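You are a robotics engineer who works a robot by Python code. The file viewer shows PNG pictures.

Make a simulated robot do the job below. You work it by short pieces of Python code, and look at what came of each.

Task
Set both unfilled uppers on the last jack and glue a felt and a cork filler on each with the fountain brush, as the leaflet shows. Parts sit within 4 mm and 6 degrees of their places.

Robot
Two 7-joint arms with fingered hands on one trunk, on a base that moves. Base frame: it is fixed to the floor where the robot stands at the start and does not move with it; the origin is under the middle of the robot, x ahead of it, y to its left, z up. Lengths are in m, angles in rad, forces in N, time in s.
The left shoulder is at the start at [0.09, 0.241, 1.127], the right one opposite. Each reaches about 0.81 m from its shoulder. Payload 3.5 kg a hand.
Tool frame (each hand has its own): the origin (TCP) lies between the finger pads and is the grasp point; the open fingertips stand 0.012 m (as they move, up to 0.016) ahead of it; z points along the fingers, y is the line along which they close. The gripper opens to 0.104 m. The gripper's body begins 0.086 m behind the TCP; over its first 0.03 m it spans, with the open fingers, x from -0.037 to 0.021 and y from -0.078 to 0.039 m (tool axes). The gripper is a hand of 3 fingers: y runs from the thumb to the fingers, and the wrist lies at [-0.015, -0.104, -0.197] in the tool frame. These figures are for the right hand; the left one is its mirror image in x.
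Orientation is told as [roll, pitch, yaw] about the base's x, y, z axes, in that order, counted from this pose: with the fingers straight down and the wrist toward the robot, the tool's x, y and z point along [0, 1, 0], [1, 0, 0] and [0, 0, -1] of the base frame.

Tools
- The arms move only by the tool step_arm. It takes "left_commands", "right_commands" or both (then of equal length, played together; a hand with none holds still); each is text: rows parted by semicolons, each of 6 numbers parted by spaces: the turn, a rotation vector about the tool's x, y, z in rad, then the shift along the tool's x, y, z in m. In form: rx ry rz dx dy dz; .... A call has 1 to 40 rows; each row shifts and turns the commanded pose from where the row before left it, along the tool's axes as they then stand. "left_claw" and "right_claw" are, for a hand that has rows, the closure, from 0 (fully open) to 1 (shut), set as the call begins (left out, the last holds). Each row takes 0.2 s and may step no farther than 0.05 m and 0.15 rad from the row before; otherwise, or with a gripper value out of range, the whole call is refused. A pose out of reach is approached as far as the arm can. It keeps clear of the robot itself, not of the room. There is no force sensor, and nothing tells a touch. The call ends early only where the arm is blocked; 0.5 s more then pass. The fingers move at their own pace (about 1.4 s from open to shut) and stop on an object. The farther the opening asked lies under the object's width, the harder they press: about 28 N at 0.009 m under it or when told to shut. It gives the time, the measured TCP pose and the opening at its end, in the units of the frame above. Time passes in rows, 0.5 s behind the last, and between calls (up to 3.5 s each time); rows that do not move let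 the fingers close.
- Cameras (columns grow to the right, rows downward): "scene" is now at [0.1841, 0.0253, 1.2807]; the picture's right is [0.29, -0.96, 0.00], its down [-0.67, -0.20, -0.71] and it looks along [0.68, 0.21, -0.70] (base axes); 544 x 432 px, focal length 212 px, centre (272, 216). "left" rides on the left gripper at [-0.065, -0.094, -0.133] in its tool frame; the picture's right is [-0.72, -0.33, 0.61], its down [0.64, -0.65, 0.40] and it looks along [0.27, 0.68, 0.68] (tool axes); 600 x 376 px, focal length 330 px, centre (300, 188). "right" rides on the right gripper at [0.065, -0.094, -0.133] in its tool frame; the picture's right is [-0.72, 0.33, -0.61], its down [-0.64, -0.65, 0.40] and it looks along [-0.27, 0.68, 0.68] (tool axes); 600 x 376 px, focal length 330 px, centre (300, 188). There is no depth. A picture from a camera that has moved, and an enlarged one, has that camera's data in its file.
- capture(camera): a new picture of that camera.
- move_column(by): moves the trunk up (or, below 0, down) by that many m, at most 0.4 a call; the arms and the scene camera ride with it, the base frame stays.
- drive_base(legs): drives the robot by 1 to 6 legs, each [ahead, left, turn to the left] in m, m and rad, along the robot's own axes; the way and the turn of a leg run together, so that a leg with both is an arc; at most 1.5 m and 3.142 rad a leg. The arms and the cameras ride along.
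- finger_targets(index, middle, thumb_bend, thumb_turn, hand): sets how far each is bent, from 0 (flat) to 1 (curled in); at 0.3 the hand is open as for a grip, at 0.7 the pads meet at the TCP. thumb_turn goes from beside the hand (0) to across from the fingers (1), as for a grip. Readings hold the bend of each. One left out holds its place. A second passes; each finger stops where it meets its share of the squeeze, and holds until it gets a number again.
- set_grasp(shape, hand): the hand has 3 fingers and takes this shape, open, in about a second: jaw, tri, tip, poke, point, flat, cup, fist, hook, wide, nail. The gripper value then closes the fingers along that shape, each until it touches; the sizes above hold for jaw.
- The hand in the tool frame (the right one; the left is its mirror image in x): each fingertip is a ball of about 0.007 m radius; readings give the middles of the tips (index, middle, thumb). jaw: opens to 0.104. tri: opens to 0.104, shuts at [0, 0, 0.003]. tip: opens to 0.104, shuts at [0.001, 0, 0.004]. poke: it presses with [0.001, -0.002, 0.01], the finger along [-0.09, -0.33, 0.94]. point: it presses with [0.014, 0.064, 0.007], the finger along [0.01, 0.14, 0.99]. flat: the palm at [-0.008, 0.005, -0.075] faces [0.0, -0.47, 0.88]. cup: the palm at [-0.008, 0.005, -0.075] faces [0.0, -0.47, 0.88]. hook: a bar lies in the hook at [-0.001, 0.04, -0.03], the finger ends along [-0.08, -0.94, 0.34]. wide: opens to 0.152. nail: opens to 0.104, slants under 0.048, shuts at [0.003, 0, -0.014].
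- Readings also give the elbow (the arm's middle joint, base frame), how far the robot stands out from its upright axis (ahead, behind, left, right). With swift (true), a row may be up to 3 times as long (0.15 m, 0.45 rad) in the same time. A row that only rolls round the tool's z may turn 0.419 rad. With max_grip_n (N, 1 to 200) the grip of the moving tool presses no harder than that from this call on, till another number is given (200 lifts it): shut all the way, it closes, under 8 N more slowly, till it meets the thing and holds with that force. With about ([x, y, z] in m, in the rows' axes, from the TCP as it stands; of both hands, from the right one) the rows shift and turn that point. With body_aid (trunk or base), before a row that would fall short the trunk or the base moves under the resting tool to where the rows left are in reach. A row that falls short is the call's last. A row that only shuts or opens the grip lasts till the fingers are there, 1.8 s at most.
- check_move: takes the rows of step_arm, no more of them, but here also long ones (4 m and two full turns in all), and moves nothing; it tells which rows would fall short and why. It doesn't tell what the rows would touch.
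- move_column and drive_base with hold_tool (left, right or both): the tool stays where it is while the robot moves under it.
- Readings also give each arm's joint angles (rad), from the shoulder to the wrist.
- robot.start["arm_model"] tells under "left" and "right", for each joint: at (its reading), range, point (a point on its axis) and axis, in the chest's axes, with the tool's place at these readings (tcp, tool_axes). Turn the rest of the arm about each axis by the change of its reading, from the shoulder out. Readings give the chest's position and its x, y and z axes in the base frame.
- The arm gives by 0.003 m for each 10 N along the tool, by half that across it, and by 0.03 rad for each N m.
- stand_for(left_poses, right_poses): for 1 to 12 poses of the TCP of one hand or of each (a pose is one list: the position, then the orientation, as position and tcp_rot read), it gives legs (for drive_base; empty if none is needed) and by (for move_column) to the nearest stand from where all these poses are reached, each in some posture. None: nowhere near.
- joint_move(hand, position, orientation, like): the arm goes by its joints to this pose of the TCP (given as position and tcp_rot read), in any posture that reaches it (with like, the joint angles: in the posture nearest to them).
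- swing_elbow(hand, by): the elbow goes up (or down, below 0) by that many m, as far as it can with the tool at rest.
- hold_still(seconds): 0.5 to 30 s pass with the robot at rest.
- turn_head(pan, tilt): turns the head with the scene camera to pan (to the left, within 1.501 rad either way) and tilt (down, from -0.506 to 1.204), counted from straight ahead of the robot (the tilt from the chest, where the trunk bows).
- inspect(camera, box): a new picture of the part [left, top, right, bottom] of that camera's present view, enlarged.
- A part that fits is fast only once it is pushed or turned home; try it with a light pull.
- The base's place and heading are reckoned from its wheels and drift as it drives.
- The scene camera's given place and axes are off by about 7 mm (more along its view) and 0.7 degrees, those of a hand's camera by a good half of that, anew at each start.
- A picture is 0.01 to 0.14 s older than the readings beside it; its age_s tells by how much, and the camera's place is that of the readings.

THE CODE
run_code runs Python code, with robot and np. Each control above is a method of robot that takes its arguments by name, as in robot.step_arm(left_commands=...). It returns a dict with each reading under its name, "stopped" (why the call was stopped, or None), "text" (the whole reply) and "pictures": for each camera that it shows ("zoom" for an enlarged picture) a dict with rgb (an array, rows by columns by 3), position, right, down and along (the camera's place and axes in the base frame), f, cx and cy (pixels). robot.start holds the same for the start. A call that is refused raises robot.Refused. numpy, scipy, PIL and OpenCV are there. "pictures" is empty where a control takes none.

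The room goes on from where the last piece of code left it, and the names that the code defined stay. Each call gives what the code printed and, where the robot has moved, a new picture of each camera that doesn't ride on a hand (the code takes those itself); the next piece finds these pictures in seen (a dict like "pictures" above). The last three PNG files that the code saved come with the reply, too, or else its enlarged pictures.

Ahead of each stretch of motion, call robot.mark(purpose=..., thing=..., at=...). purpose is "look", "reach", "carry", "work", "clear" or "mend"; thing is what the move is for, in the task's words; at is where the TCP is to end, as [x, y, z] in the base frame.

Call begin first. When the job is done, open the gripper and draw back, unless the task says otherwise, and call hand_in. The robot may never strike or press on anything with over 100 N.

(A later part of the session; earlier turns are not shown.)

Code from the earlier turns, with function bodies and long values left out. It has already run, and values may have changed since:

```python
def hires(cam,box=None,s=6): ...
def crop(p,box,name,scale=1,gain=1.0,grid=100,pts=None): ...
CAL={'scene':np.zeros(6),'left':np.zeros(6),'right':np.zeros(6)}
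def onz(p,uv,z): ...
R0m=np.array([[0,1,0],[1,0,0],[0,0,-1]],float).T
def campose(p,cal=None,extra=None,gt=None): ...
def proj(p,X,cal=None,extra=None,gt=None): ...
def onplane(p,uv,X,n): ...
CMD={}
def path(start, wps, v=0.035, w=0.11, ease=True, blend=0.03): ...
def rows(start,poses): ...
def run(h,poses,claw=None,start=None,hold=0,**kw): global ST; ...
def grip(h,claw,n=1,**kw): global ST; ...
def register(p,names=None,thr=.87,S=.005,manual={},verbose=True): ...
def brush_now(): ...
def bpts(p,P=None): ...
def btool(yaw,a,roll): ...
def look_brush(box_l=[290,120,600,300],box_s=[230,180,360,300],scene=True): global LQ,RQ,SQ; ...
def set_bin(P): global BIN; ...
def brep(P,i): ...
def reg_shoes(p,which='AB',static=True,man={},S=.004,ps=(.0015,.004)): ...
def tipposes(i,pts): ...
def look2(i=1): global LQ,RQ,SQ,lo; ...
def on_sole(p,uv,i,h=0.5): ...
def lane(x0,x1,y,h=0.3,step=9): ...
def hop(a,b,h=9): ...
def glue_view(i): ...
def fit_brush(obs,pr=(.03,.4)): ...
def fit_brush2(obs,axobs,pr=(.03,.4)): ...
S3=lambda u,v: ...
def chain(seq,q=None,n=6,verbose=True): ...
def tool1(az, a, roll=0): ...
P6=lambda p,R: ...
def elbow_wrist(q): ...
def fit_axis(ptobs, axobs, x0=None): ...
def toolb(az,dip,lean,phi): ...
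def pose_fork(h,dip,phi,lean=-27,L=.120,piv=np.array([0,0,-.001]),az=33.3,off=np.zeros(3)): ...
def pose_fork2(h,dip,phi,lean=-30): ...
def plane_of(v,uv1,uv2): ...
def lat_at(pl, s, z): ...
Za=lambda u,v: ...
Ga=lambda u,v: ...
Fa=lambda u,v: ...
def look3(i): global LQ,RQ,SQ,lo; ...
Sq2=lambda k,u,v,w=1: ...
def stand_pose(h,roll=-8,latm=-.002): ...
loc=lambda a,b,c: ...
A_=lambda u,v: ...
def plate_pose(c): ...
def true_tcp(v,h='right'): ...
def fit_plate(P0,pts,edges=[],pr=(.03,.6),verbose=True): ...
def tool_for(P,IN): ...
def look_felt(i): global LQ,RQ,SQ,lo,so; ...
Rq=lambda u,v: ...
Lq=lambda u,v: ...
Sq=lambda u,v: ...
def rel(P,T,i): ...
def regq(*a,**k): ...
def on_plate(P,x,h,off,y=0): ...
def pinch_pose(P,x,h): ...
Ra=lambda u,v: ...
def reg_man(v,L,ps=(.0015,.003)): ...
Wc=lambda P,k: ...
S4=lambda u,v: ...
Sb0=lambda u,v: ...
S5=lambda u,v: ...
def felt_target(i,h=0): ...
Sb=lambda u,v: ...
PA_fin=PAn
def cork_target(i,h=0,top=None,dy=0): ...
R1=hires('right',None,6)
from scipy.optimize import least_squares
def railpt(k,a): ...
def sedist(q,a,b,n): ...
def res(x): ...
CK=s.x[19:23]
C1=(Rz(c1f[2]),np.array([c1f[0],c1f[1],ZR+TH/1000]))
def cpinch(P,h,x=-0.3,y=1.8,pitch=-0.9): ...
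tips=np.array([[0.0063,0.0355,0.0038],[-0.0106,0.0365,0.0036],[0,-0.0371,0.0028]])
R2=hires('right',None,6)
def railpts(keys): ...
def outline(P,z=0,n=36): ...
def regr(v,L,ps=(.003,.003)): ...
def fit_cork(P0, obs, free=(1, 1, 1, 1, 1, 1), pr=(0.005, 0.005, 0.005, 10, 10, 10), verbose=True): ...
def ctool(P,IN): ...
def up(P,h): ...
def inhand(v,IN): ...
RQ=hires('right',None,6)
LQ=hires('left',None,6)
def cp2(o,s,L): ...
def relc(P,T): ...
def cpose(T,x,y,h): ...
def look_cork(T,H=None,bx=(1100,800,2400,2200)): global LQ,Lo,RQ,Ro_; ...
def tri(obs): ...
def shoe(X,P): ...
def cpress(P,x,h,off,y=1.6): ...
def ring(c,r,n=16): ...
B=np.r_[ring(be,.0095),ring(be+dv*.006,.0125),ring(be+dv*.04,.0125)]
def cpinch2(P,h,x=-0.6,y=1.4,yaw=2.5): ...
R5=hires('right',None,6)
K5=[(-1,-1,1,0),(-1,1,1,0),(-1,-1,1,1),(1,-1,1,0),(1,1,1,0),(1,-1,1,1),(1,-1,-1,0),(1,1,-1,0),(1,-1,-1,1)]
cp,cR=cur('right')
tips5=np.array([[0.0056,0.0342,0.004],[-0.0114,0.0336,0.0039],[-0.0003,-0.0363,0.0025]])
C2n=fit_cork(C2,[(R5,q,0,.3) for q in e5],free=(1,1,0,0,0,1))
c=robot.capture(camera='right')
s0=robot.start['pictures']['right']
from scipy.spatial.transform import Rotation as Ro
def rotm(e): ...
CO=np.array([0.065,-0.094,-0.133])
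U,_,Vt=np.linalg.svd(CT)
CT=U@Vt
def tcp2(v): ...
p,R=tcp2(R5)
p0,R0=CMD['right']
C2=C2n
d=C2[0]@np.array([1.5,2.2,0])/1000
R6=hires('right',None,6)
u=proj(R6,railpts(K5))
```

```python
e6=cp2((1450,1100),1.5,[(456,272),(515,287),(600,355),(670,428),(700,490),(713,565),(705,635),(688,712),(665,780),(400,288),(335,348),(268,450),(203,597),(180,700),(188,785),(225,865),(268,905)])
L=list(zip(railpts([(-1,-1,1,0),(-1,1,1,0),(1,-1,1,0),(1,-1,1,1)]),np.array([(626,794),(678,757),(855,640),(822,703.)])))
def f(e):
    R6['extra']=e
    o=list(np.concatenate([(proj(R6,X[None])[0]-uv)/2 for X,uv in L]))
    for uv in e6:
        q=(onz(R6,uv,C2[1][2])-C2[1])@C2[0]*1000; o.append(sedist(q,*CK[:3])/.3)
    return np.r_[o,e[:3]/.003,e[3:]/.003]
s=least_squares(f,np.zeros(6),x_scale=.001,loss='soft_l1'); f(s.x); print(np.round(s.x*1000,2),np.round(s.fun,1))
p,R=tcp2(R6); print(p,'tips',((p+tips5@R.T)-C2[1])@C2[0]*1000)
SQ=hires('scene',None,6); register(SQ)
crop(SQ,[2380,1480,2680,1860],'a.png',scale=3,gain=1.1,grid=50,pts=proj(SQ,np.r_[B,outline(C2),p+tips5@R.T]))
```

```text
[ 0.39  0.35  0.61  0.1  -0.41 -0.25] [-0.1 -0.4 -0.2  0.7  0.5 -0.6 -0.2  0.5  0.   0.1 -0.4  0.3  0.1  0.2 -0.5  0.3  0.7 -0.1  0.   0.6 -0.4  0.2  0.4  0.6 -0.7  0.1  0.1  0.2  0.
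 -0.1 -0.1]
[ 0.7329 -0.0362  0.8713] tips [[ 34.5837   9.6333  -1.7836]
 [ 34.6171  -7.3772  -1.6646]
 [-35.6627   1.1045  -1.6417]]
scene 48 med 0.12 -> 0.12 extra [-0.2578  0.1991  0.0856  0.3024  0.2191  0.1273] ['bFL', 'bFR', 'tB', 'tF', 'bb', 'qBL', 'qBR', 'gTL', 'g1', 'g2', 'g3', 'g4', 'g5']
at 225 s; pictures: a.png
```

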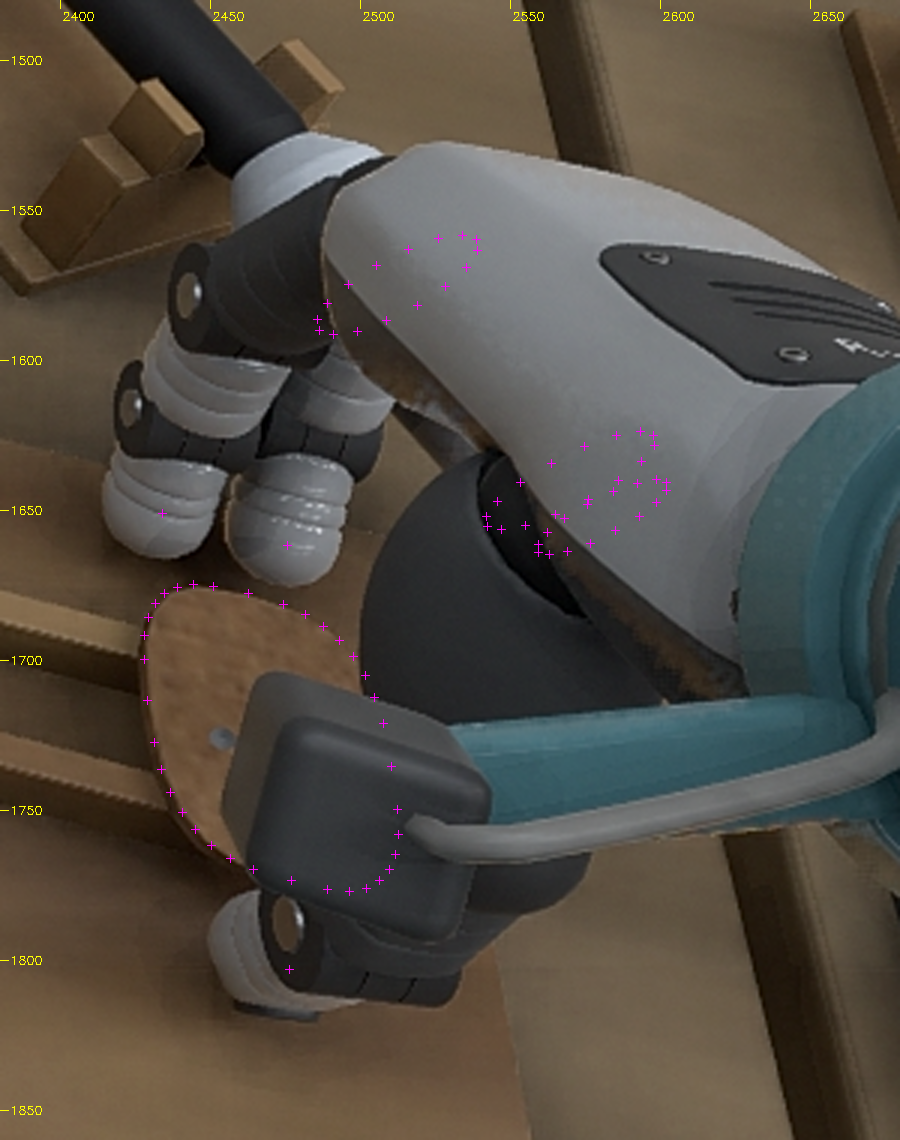

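```python
pc,Rc=CMD['right']
r=grip('right',0.655,max_grip_n=5)
R7=hires('right',[200,150,400,360],6)
# the arm has not moved: take the camera pose of the registered view
for k in ('position','right','down','along','extra','_R'):
    if k in R6: R7[k]=R6[k]
crop(R7,[1450,1100,2150,1900],'a.png',scale=1.5,gain=1.2,grid=50,pts=proj(R7,outline(C2)))
```

```text
t 225.9 None pos [0.7334, -0.0345, 0.8724] [-0.001, -0.014, 0.009] open 0.042 tips [[0.0058, 0.0266, 0.0041], [-0.0112, 0.0279, 0.0042], [-0.0002, -0.0284, 0.0017]] [0.55, 0.54, 0.53, 1.0]
at 226 s; pictures: scene, a.png
```

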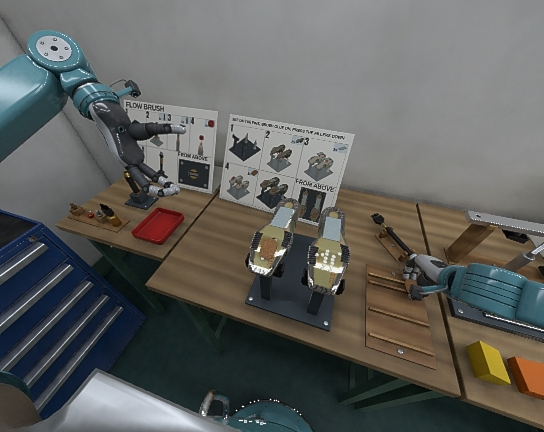

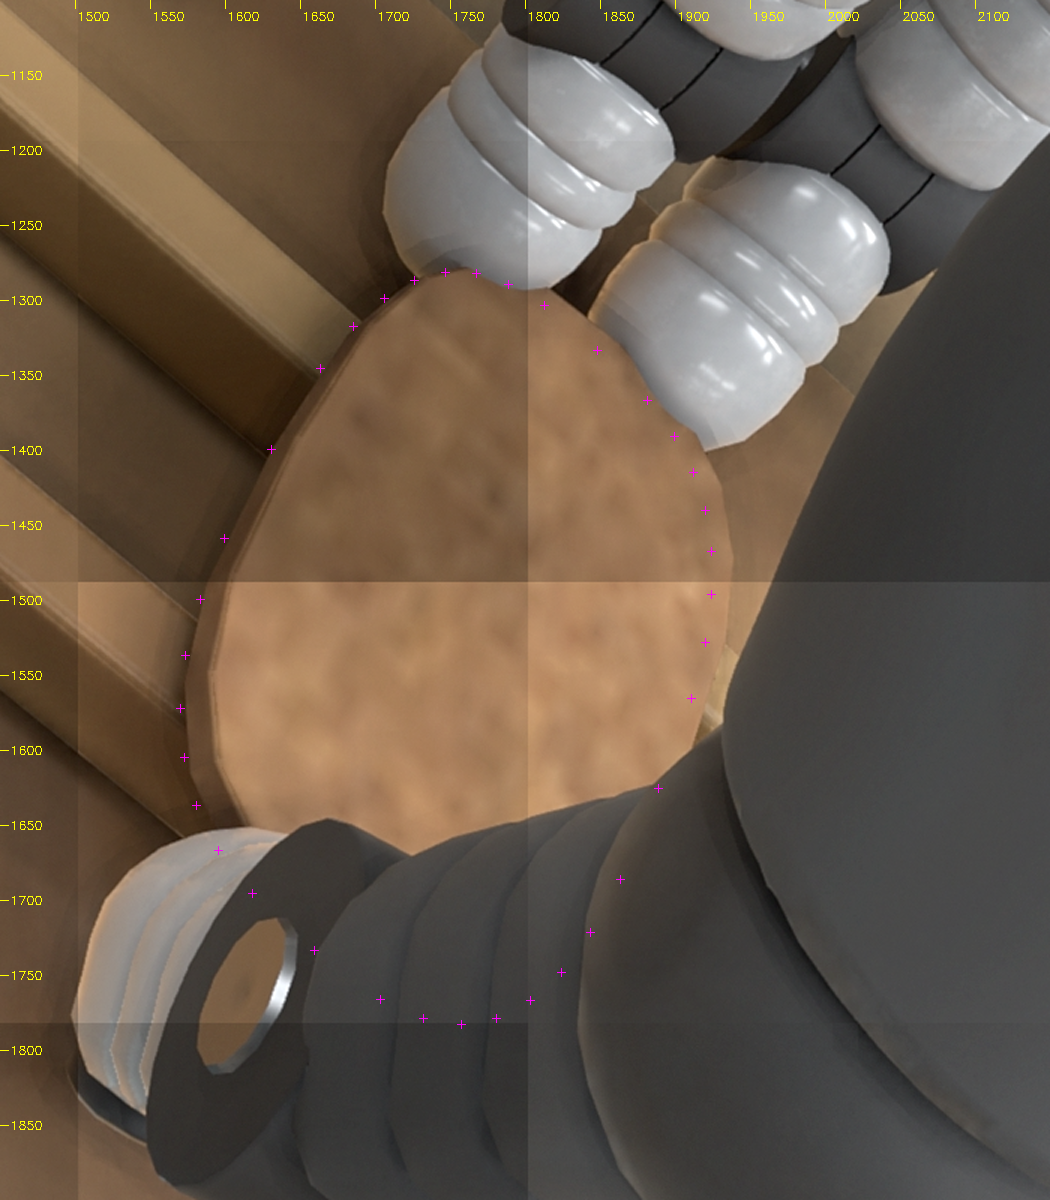

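```python
e7=cp2((1450,1100),1.5,[(455,268),(425,279),(365,335),(295,445),(235,580),(212,680),(218,765),(250,826),(550,288),(590,318),(705,450),(722,485),(733,560),(728,635),(712,695),(692,750)])
Cg=fit_cork(C2,[(R7,u,0,.25) for u in e7],free=(1,1,1,0,0,1),pr=(.003,.003,.0007,10,10,10))
tp,tR=tcp2(R7)
CIN=(tR.T@Cg[0],tR.T@(Cg[1]-tp)); print(CIN)
def inhand(v,IN):
    tp,tR=tcp2(v); return tR@IN[0],tp+tR@IN[1]
T2=cork_target(-1)
T2=(T2[0],T2[1]-T2[0][:,2]*0.003)   # seated top, as measured on the first cork
print((T2[1]-PA_fin[1])@PA_fin[0]*1000)
pc,Rc=CMD['right']; print(pc,tp)
g=ctool(up(T2,24),CIN)
first=[(pc+np.array([-z*0.05,z*0.05,z]),Rc) for z in (0.003,0.009,0.017,0.032)]
wps=[(pc+np.array([-0.004,0.004,0.07]),Rc),(np.array([0.675,0.06,1.085]),Rc),(ctool(up(T2,55),CIN)[0],g[1]),g]
ps=path(first[-1],wps,v=0.035,w=0.1,blend=0.04)
print(np.round([p for p,_ in ps],3))
print(robot.check_move(right_commands=rows((pc,Rc),first+ps))['text'][:200])
robot.mark(purpose='carry',thing='second cork filler',at=[float(v) for v in ctool(up(T2,6),CIN)[0]])
r=run('right',first,start=(pc,Rc))
R8=hires('right',[200,150,400,360],6)
crop(R8,[1450,1100,2150,1900],'a.png',scale=1.3,gain=1.2,grid=50,pts=proj(R8,outline(inhand(R8,CIN))))
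```

```text
delta [ 1.77 -1.22 -0.01  0.31] sd [0.48 0.21 0.49 0.76] res [ 0.   0.3  0.   0.5 -0.3  0.2  0.3 -1.6 -0.1 -0.1 -0.9  0.1 -0.2  0.6  0.3  0. ]
(array([[-0.0319,  0.9995, -0.0018],
       [ 0.9993,  0.0319,  0.0194],
       [ 0.0195, -0.0012, -0.9998]]), array([-0.004 ,  0.001 ,  0.0016]))
[-75.7883  -0.     172.8366]
[ 0.7324 -0.0349  0.8715] [ 0.7329 -0.0362  0.8713]
[[ 0.73  -0.032  0.919]
 [ 0.724 -0.022  0.949]
 [ 0.715 -0.008  0.978]
 [ 0.705  0.009  1.005]
 [ 0.695  0.027  1.033]
 [ 0.684  0.045  1.059]
 [ 0.673  0.067  1.077]
 [ 0.66   0.094  1.086]
 [ 0.646  0.125  1.088]
 [ 0.633  0.156  1.089]
 [ 0.622  0.182  1.085]
 [ 0.617  0.2    1.072]
 [ 0.619  0.2    1.061]]
every row is in reach
right fingertips at the last pose, as now bent (base frame): [[0.646, 0.207, 1.063], [0.648, 0.19, 1.064], [0.593, 0.201, 1.053]]
t 227.1 stopped None pos [ 0.7305 -0.0321  0.9037] err mm [-0.3329  1.219   0.2099] rot err deg [-0.0571 -0.0174 -0.3642] open 0.0403
 tips [[0.0058, 0.0266, 0.0041], [-0.0112, 0.0279, 0.0042], [-0.0005, -0.0276, 0.0032]] q [1.543, 0.995, -1.859, 2.044, 0.621, -1.028, 1.389] chest [0.276, 0.2096, 1.2279]
at 227 s; pictures: scene, a.png
```

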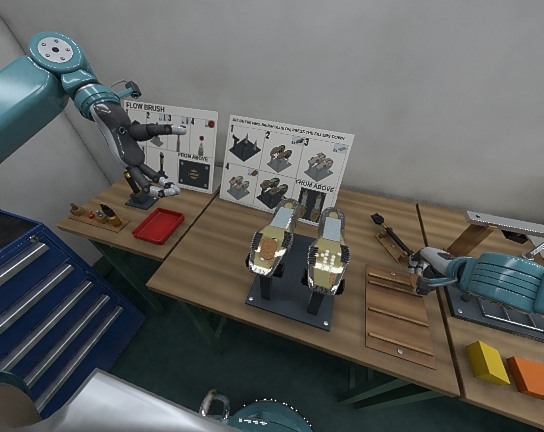

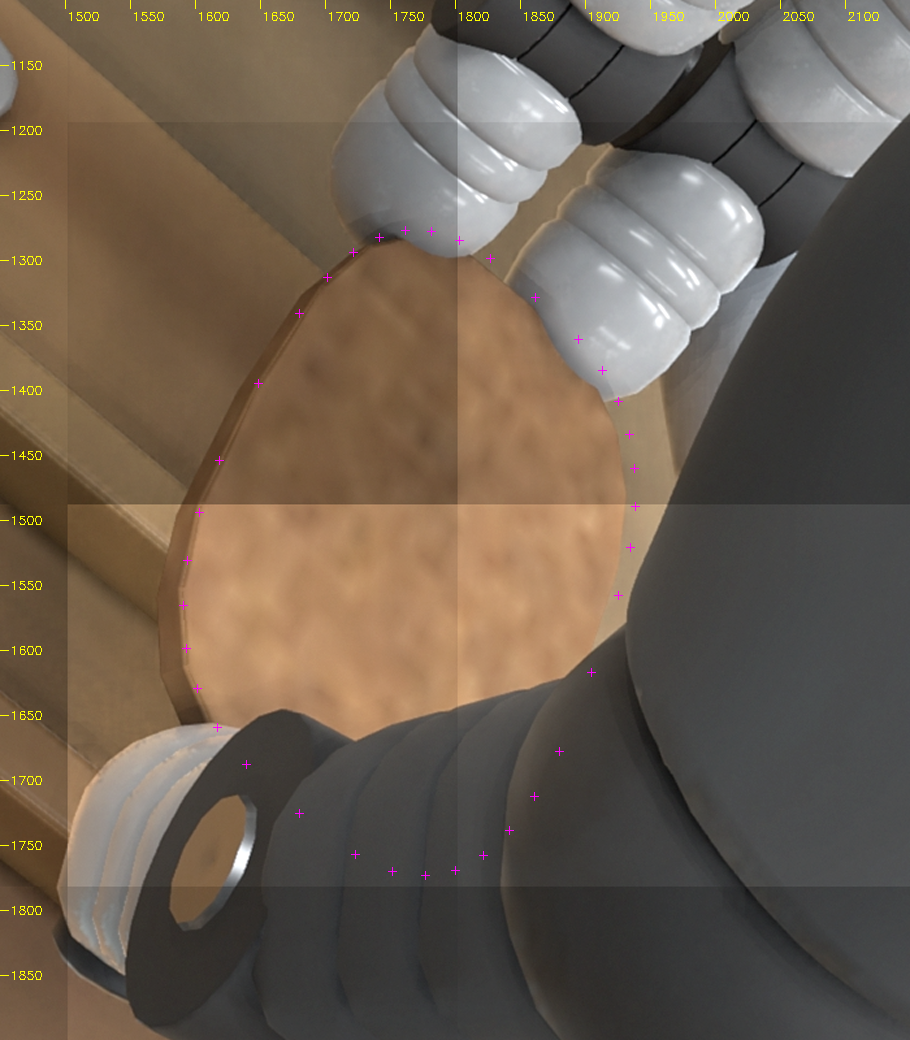

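```python
r=run('right',ps,start=CMD['right'])
def look_cork(T,H=None,sl=2.6):
    global RQ,LQ,Lo,Ro_
    RQ=hires('right',None,6); LQ=hires('left',None,6)
    regq(LQ,'AB',S=.006,ps=(.003,.004)); regq(RQ,'AB',S=.006,ps=(.003,.004))
    if H is None: H=inhand(RQ,CIN)
    u=proj(RQ,H[1][None])[0]; Ro_=(int(u[0]-400),int(u[1]-420))
    crop(RQ,[Ro_[0],Ro_[1],Ro_[0]+800,Ro_[1]+840],'a.png',scale=1.4,gain=1.3,grid=50,pts=proj(RQ,outline(H)))
    u=proj(LQ,H[1][None])[0]; Lo=(int(u[0]-190),int(u[1]-170))
    crop(LQ,[Lo[0],Lo[1],Lo[0]+380,Lo[1]+300],'b.png',scale=3.4,gain=1.2,grid=50,pts=proj(LQ,outline(H)))
    relc(H,T); return H
H=look_cork(T2)
```

```text
t 230.2 stopped None pos [0.6202 0.2001 1.0613] err mm [ 1.0366 -0.0393  0.4848] rot err deg [0.1602 0.3271 0.0326] open 0.0404
 tips [[0.0058, 0.0266, 0.0041], [-0.0109, 0.027, 0.0033], [-0.0005, -0.0276, 0.0032]] q [1.957, 0.187, -1.747, 2.332, 0.955, -1.77, 2.126] chest [0.277, 0.2076, 1.2286]
left 18 med 2.36 -> 1.96 extra [-1.9021 -2.6651  0.6874 -5.7422  3.9579  3.2056] 
right 32 med 2.69 -> 0.3 extra [-0.8344  1.2469  0.5425  1.8779 -0.7954 -0.475 ] 
offset mm [ 2.5 -0.4 23.2] rot deg [ 0.1 -0.1 -0.1]
at 230 s; pictures: scene, a.png, b.png
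```

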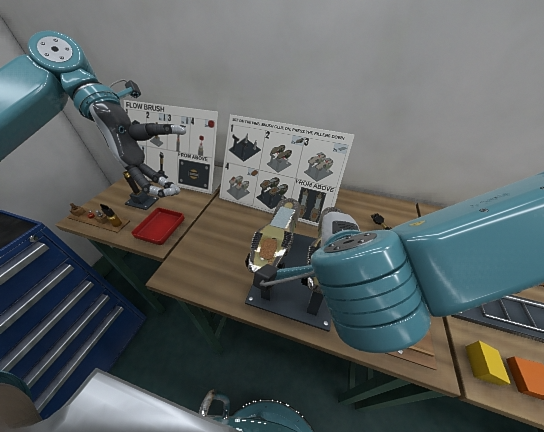

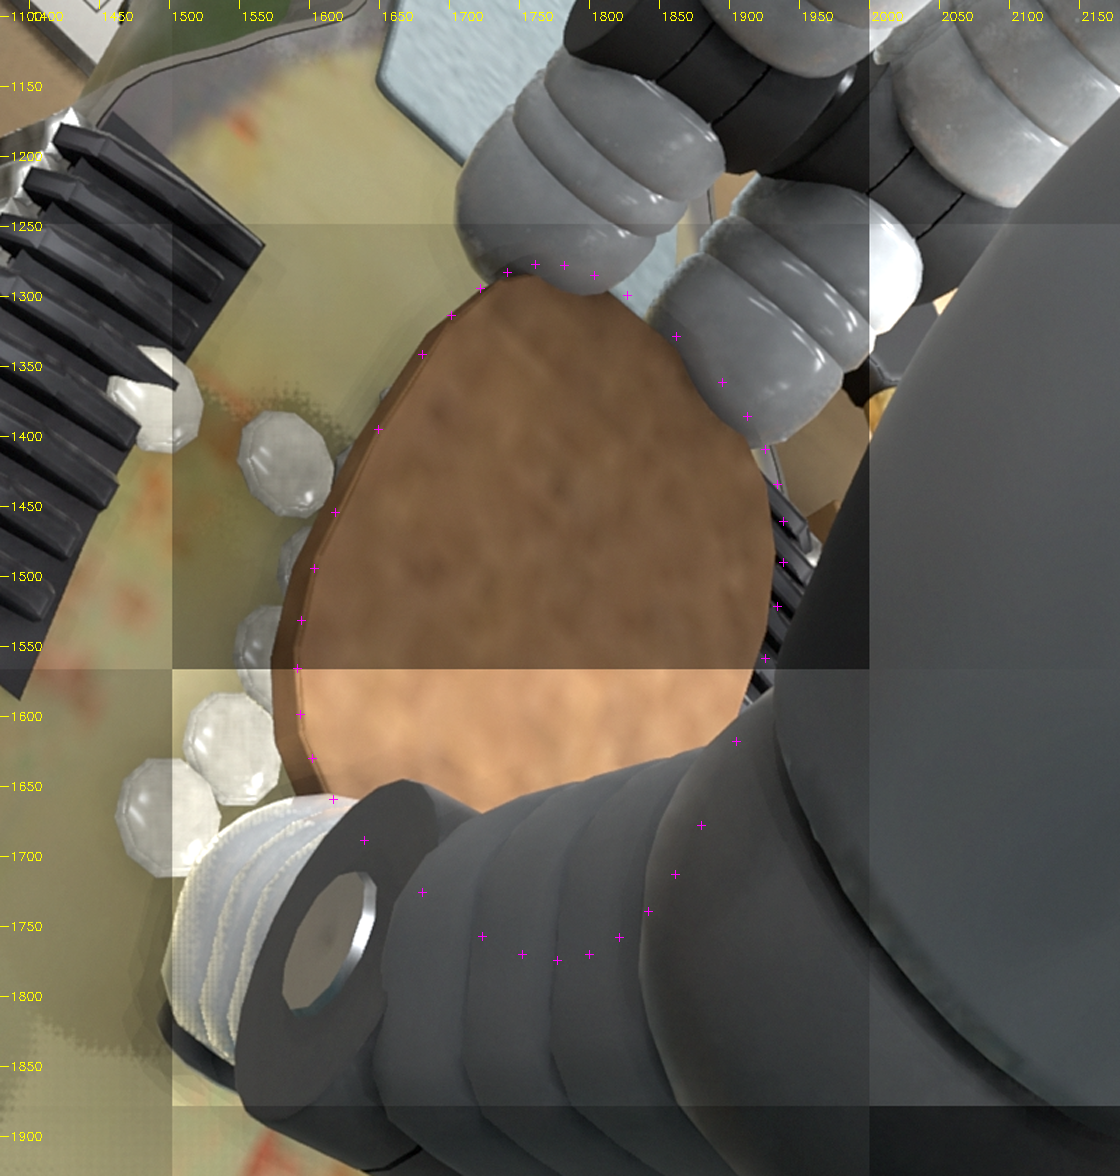

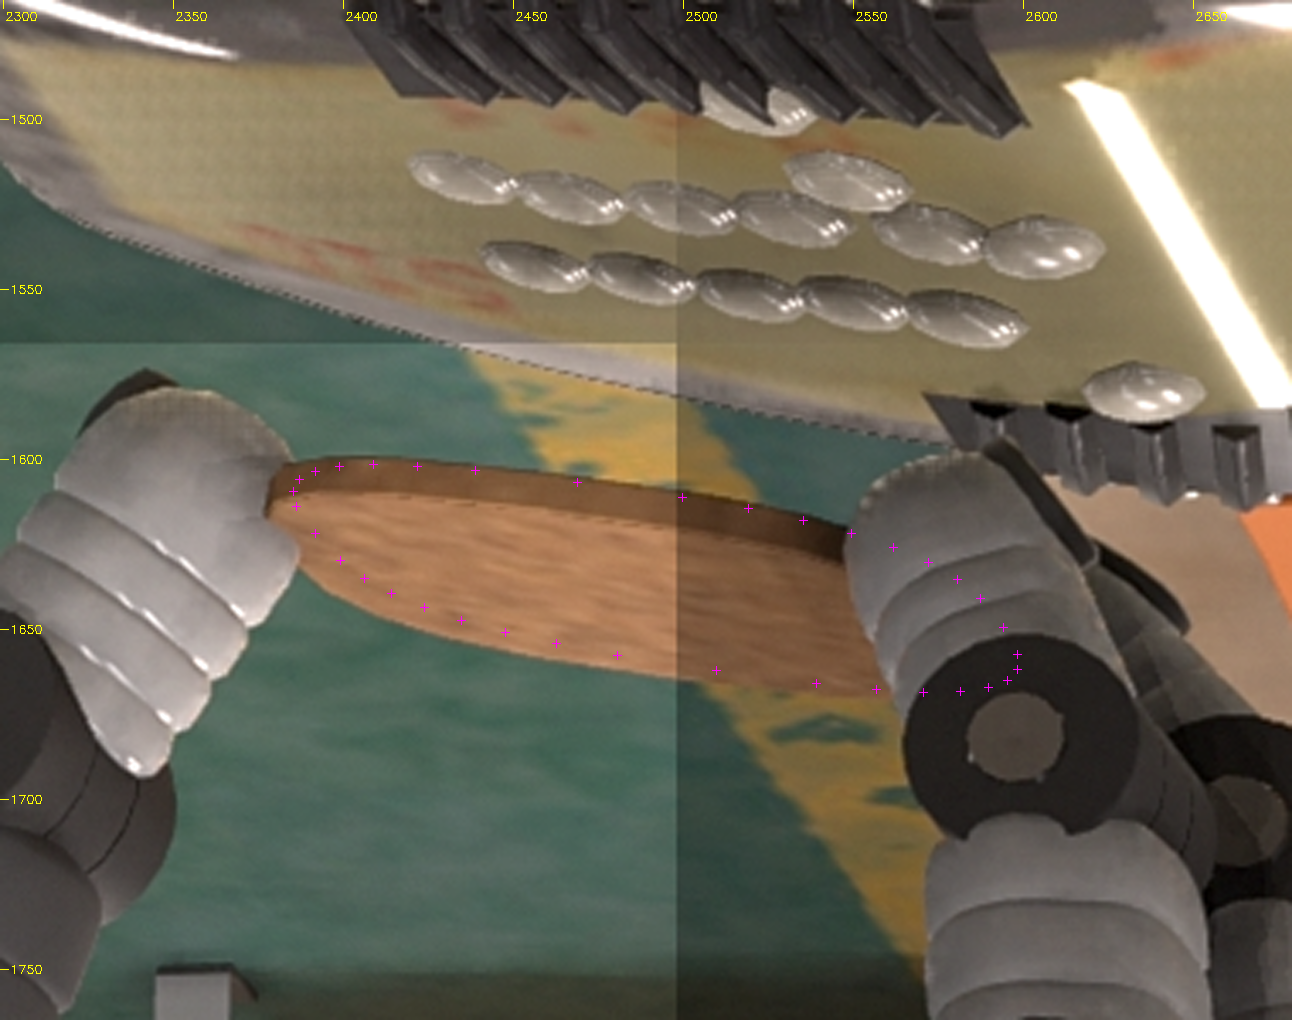

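```python
for nm,a_,b_ in [('L heel',(265,244),(1031,126)),('L toe',(21,700),(398,97))]:
    ua,ub=cp2(Ro_,1.4,[a_])[0],cp2(Lo,3.4,[b_])[0]
    X=tri([(RQ,ua),(LQ,ub)]); print(nm,shoe(X,PA_fin),proj(RQ,X[None])[0]-ua,proj(LQ,X[None])[0]-ub)
print('R toe',shoe(onplane(LQ,cp2(Lo,3.4,[(921,394)])[0],PA_fin[1]+PA_fin[0][:,2]*.1725,PA_fin[0][:,2]),PA_fin))
eR=cp2(Ro_,1.4,[(520,276),(492,285),(435,345),(380,428),(312,580),(296,680),(303,745),(330,793),(610,293),(650,322),(752,450),(767,480),(774,550),(768,620),(742,705)])
eL=cp2(Lo,3.4,[(272,515),(300,498),(370,491),(470,498),(570,510),(680,529),(780,548),(840,566),(310,570),(370,610),(460,643),(540,660),(660,678),(780,692),(880,697)])
Hf=fit_cork(H,[(RQ,q,0,.3) for q in eR]+[(LQ,q,0,.7) for q in eL]); relc(Hf,T2)
Hr=fit_cork(H,[(RQ,q,0,.3) for q in eR],free=(1,1,0,0,0,1)); relc(Hr,T2)
```

```text
L heel [-47.1  20.8 175.7] [ 0.7269 -0.2602] [-0.2422 -0.3057]
L toe [-88.4  18.9 169.1] [ 0.3773 -0.1413] [-0.1085 -0.1138]
R toe [-65.7 -25.9 172.5]
delta [-2.18  0.76  1.79  2.13  0.87  0.06] sd [0.2  0.16 0.11 0.29 0.53 1.37] res [-1.  -0.3 -0.9  0.2  0.1  0.1  0.2 -1.9 -0.3  0.4 -0.8  0.3 -1.  -0.9 -1.5 -1.7 -1.   0.5  0.8  0.7 -0.5 -0.4 -0.7 -2.2 -1.5  0.4  0.8  0.8  0.5
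 -0.2]
offset mm [ 0.4  0.3 25. ] rot deg [ 2.2  0.8 -0.1]
delta [-0.85 -0.01  2.18] sd [0.19 0.13 0.89] res [-1.  -0.8 -1.9 -0.3  0.2 -0.  -0.2 -2.5  0.6  0.9 -1.5 -0.2 -0.9 -0.6 -1.5]
offset mm [ 1.7 -0.4 23.2] rot deg [ 0.1 -0.1  2.1]
at 230 s; pictures: none, as the robot has not moved
```

```python
tp,tR=tcp2(RQ); pc,Rc=CMD['right']
CIN=(tR.T@Hf[0],tR.T@(Hf[1]-tp)); off=tp-pc; dR=Rc@tR.T; print(off*1000)
robot.mark(purpose='carry',thing='second cork filler',at=[float(v) for v in cpose(T2,2.2,0,7.3)[0]])
r=run('right',[cpose(T2,x,0,h) for x,h in ((1,21),(1.8,15),(2.2,10.5),(2.2,8.2),(2.2,7.3))],start=(pc,Rc))
H=look_cork(T2)
```

```text
[ 2.6299 -0.4775 -0.2499]
t 231.4 stopped None pos [0.6266 0.1993 1.0447] err mm [ 2.0225 -0.3337  0.9477] rot err deg [-0.1178  0.2669 -0.1619] open 0.0404
 tips [[0.0058, 0.0266, 0.0041], [-0.0109, 0.027, 0.0033], [-0.0005, -0.0276, 0.0032]] q [1.932, 0.148, -1.799, 2.3, 0.918, -1.787, 2.128] chest [0.2767, 0.2073, 1.2286]
left 17 med 2.55 -> 1.72 extra [-2.7794 -2.1487  1.5221 -4.5363  6.4011  2.6581] 
right 27 med 2.95 -> 0.69 extra [ 0.0582 -0.2621  0.442  -0.0438  2.8556 -0.1111] 
offset mm [0.9 0.1 7.9] rot deg [-0.3 -0.  -0. ]
at 231 s; pictures: scene, a.png, b.png
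```

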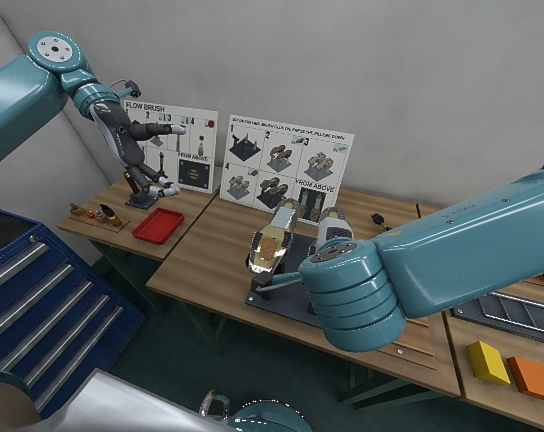

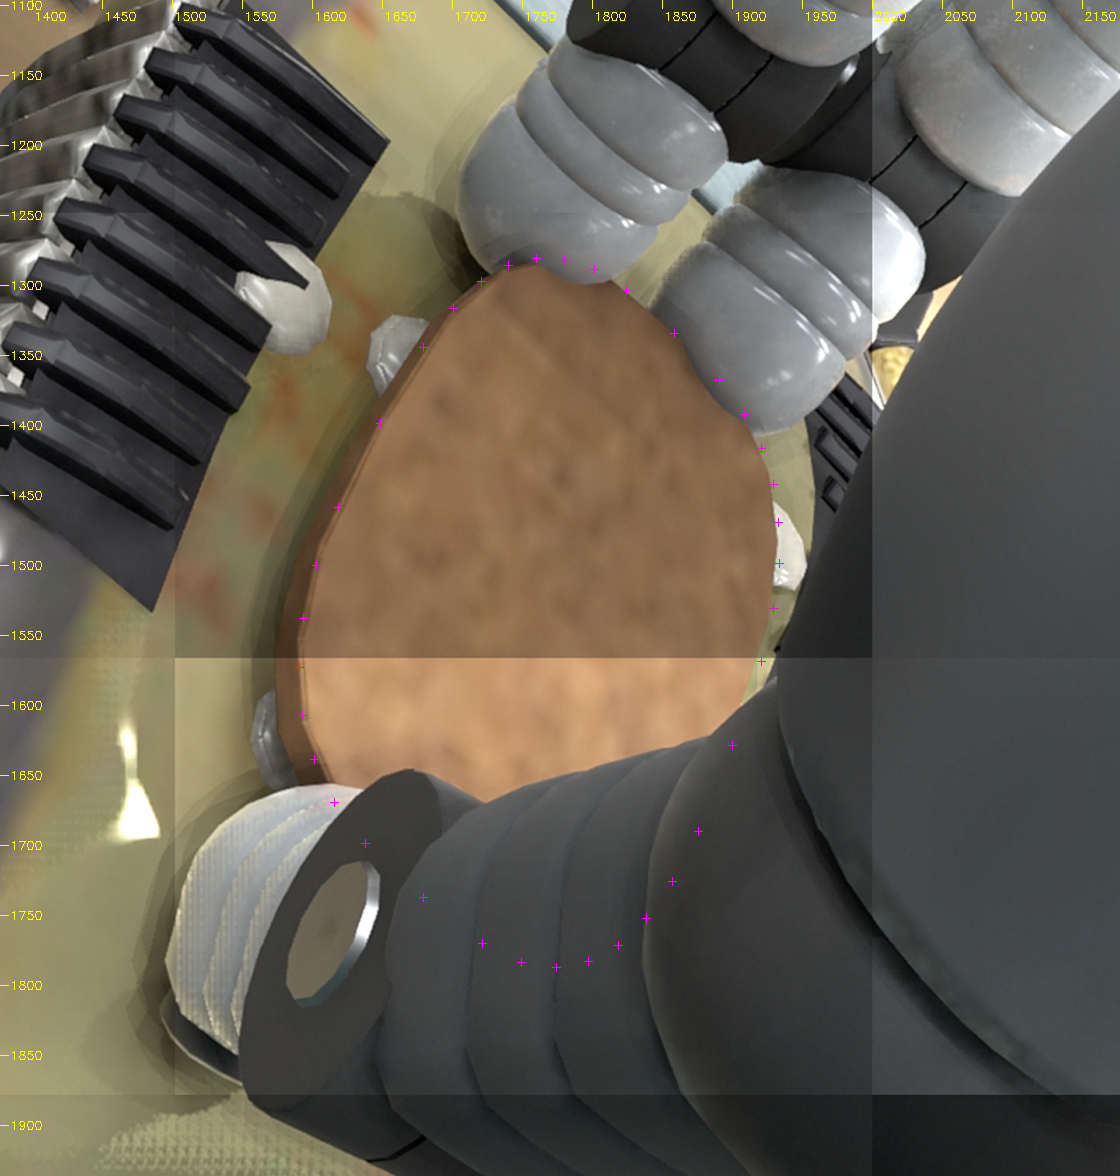

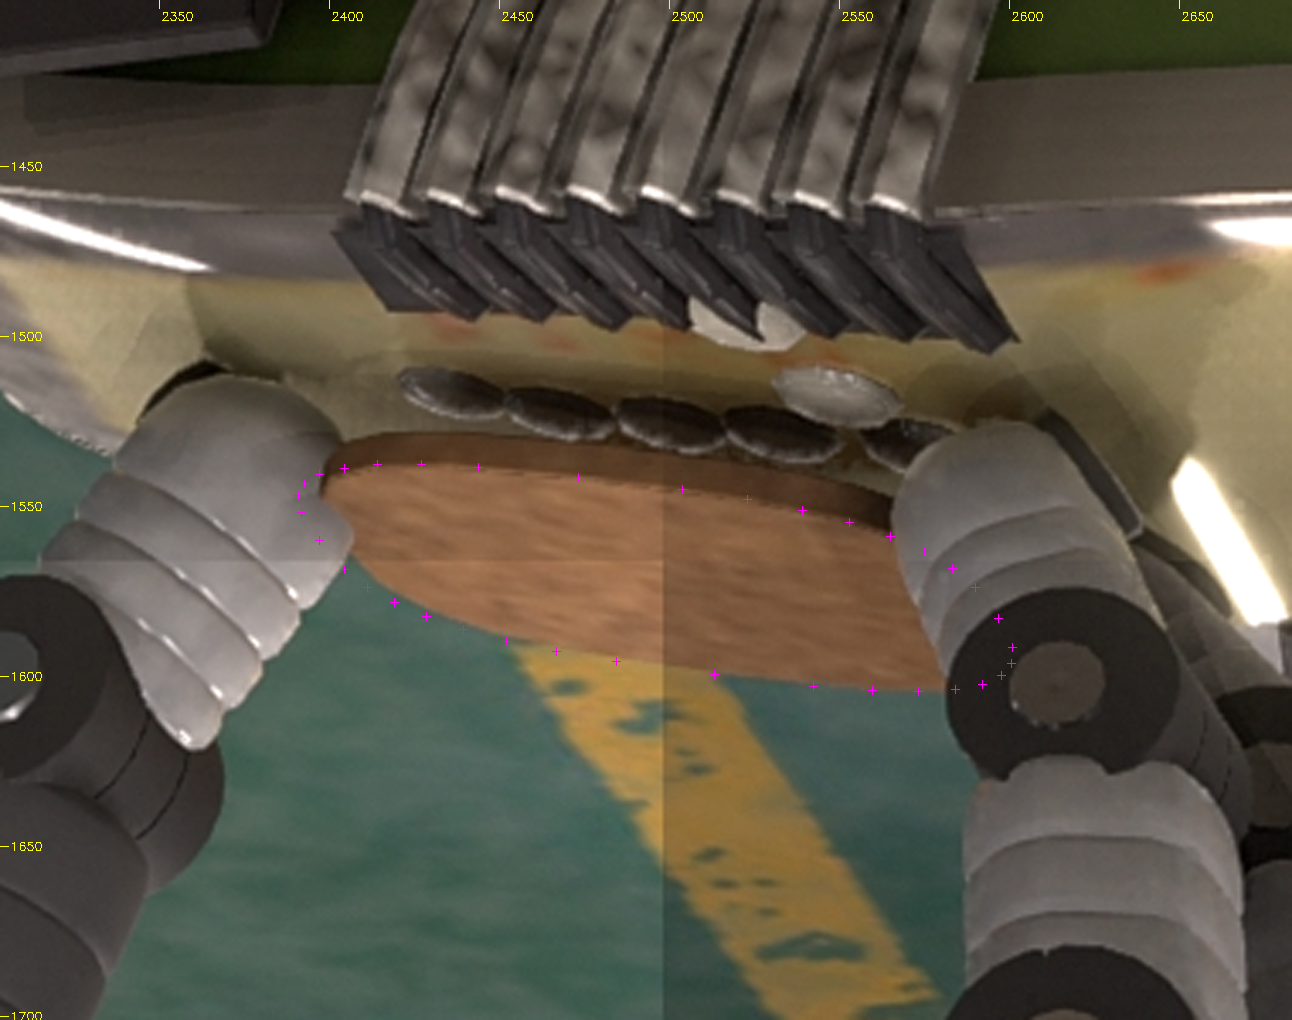

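```python
for nm,a_,b_ in [('L heel',(390,141),(1020,342)),('L toe',(152,613),(387,311))]:
    ua,ub=cp2(Ro_,1.4,[a_])[0],cp2(Lo,3.4,[b_])[0]
    X=tri([(RQ,ua),(LQ,ub)]); print(nm,shoe(X,PA_fin),proj(RQ,X[None])[0]-ua,proj(LQ,X[None])[0]-ub)
eR=cp2(Ro_,1.4,[(522,264),(494,274),(438,334),(383,418),(317,565),(301,665),(307,735),(333,783),(612,282),(652,310),(755,440),(770,468),(777,540),(771,610),(743,700)])
eL=cp2(Lo,3.4,[(325,490),(350,471),(420,465),(510,470),(620,481),(720,495),(820,513),(888,532),(360,560),(420,605),(510,640),(600,658),(720,676),(840,688),(940,691)])
Hf=fit_cork(H,[(RQ,q,0,.3) for q in eR]+[(LQ,q,0,.6) for q in eL]); relc(Hf,T2)
```

```text
L heel [-47.1  20.8 175.5] [ 2.0187 -0.6008] [-0.5522 -0.8342]
L toe [-88.4  18.9 168.7] [ 2.6273 -0.8265] [-0.6311 -0.7894]
delta [ 0.3  -0.09 -0.14  0.29  0.32 -0.64] sd [0.19 0.16 0.11 0.28 0.47 1.27] res [-0.7 -0.  -0.6  0.3  0.1  0.1  0.8 -0.8 -0.8  0.2 -0.9  0.5 -0.9 -0.7 -1.3 -1.9 -0.6 -0.1  0.   0.1 -0.4 -0.1  0.1 -2.8 -2.   0.2  0.4  1.   0.7
  0.7]
offset mm [ 1.2 -0.   7.8] rot deg [-0.   0.3 -0.7]
at 231 s; pictures: none, as the robot has not moved
```

```python
pc,Rc=CMD['right']; n=T2[0][:,2]
robot.mark(purpose='clear',thing='second cork filler',at=[float(v) for v in pc+n*0.013])
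r=run('right',[(pc+n*h/1000,Rc) for h in (0,0,0,0,3,8,13)],start=(pc,Rc),claw=0.52)
H=look_cork(T2,H=T2)
```

```text
t 234.0 stopped None pos [0.6234 0.2002 1.0575] err mm [1.4602 0.4926 1.0184] rot err deg [-0.1747  0.3809 -0.1177] open 0.0497
 tips [[0.0064, 0.0315, 0.0035], [-0.0112, 0.0319, 0.0038], [0.0003, -0.0332, 0.0038]] q [1.951, 0.157, -1.763, 2.311, 0.955, -1.801, 2.117] chest [0.2768, 0.2075, 1.2286]
left 17 med 2.52 -> 1.89 extra [-1.8208 -1.3083  1.1363 -3.0145  4.2668  2.4401] 
right 29 med 1.13 -> 0.31 extra [-0.4277 -0.601   0.9747 -0.8839  0.1306 -0.735 ] 
offset mm [0. 0. 0.] rot deg [0. 0. 0.]
at 234 s; pictures: scene, a.png, b.png
```

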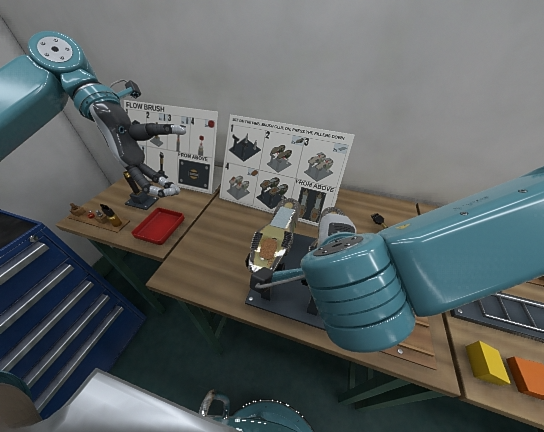

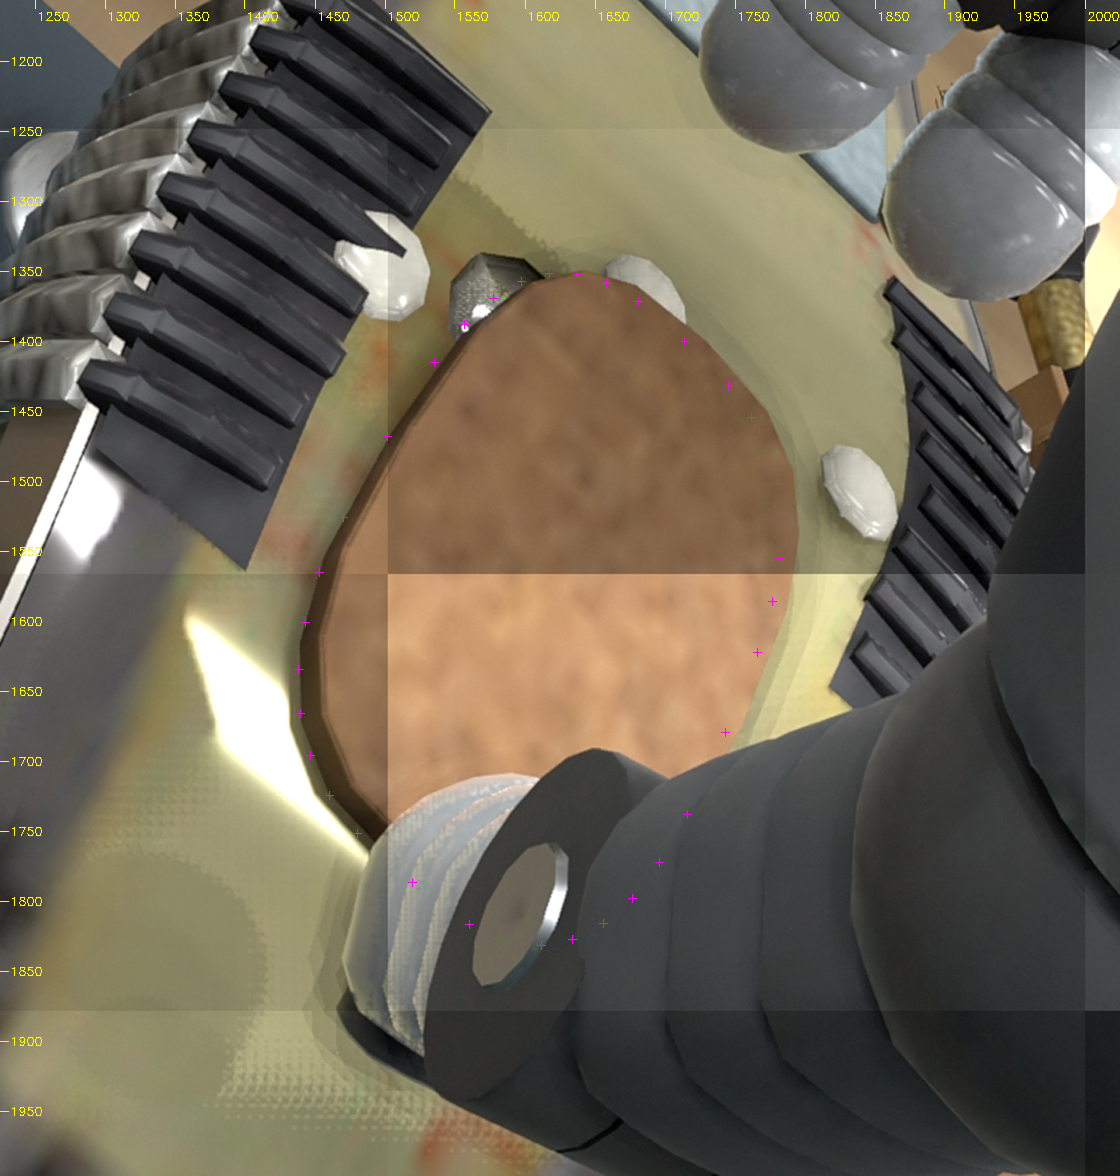

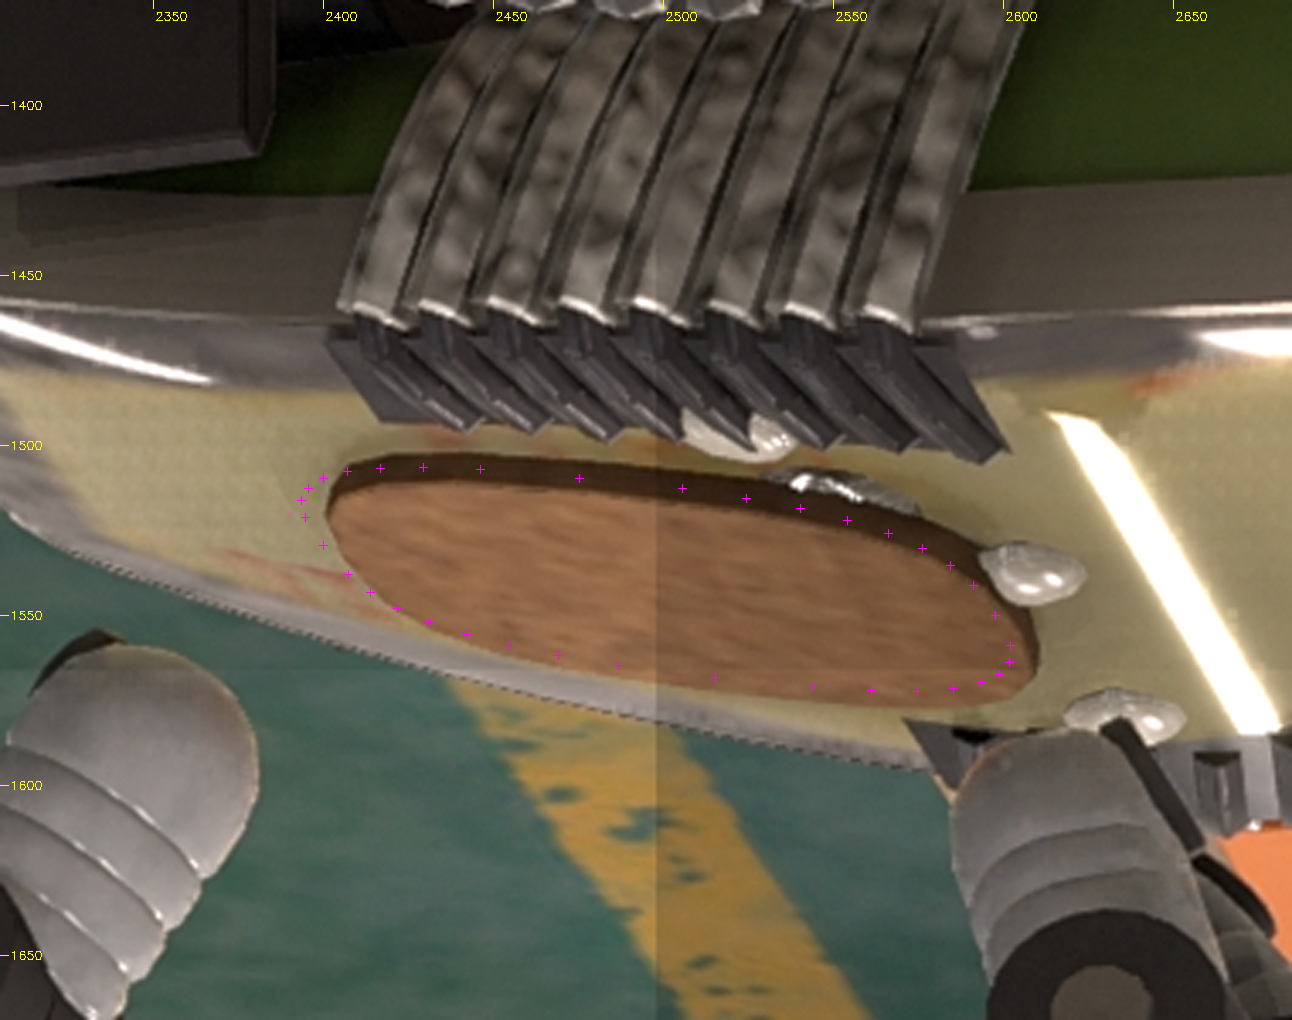

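```python
eR=cp2(Ro_,1.4,[(585,270),(540,281),(480,335),(410,430),(340,560),(322,640),(324,715),(350,780),(385,822),(630,284),(690,328),(768,408),(792,465),(798,540),(788,610),(765,675),(730,748)])
eL=cp2(Lo,3.4,[(328,515),(348,490),(400,479),(480,480),(600,490),(720,503),(820,521),(910,548),(975,590),(1022,635),(1038,668),(1015,696),(950,707),(860,705),(740,696),(620,679),(520,657),(440,630),(375,590),(342,555)])
K2=fit_cork(H,[(RQ,q,0,.3) for q in eR]+[(LQ,q,0,.6) for q in eL]); relc(K2,T2); print(shoe(K2[1],PA_fin))
tp,tR=tcp2(RQ); pc,Rc=CMD['right']; off=tp-pc; print(off*1000,(tp-K2[1])@K2[0]*1000)
```

```text
delta [ 1.2  -0.93  0.41 -0.35  0.16 -1.2 ] sd [0.13 0.14 0.1  0.29 0.35 1.02] res [ 0.  -0.3 -1.2 -0.2  0.3 -0.1  0.  -0.2 -0.8 -0.7 -0.8  0.3 -0.4 -1.1 -0.4 -0.5 -1.2 -0.7 -0.3  0.1 -0.1  0.   0.2  0.  -0.3 -1.5  0.1  0.6  0.5
  0.3  0.3  1.2  0.9 -0.  -0.6 -0.9 -0.3]
offset mm [ 1.2 -0.9  0.4] rot deg [-0.3  0.2 -1.2]
[-74.7  -0.9 173.5]
[ 1.1709 -1.3055 -0.3317] [ 0.4394  3.1752 19.7985]
at 234 s; pictures: none, as the robot has not moved
```

```python
robot.mark(purpose='work',thing='second cork filler: press it down',at=[float(v) for v in cpress(K2,0,4,off)[0]])
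S=[(0.3,19.5),(0,18),(0,16),(0,13),(0,10),(0,7),(0,4),(0,4),(0,4),(0,4)]
r=run('right',[cpress(K2,x,h,off) for x,h in S],start=(pc,Rc),claw=0.95,max_grip_n=200)
H=look_cork(T2,H=K2)
print((tcp2(RQ)[0]-K2[1])@K2[0]*1000)
```

```text
t 236.4 stopped None pos [0.6245 0.1991 1.0467] err mm [-0.0925  1.1286  5.7817] rot err deg [0.011  0.0413 0.0598] open 0.005
 tips [[0.0059, 0.0053, 0.0029], [-0.0099, 0.0064, 0.0031], [0.0009, -0.0049, 0.0006]] q [1.941, 0.162, -1.787, 2.314, 0.934, -1.792, 2.189] chest [0.2781, 0.2084, 1.2256]
left 16 med 4.21 -> 1.49 extra [-2.3957 -1.656  -0.4344 -4.3572  6.4396  4.6486] 
right 29 med 3.05 -> 0.45 extra [-0.8665  1.5858  0.2314  0.3747  0.9932  0.8846] 
offset mm [ 1.2 -0.9  0.4] rot deg [-0.3  0.2 -1.2]
[-0.0976  2.6676  8.6008]
at 236 s; pictures: scene, a.png, b.png
```

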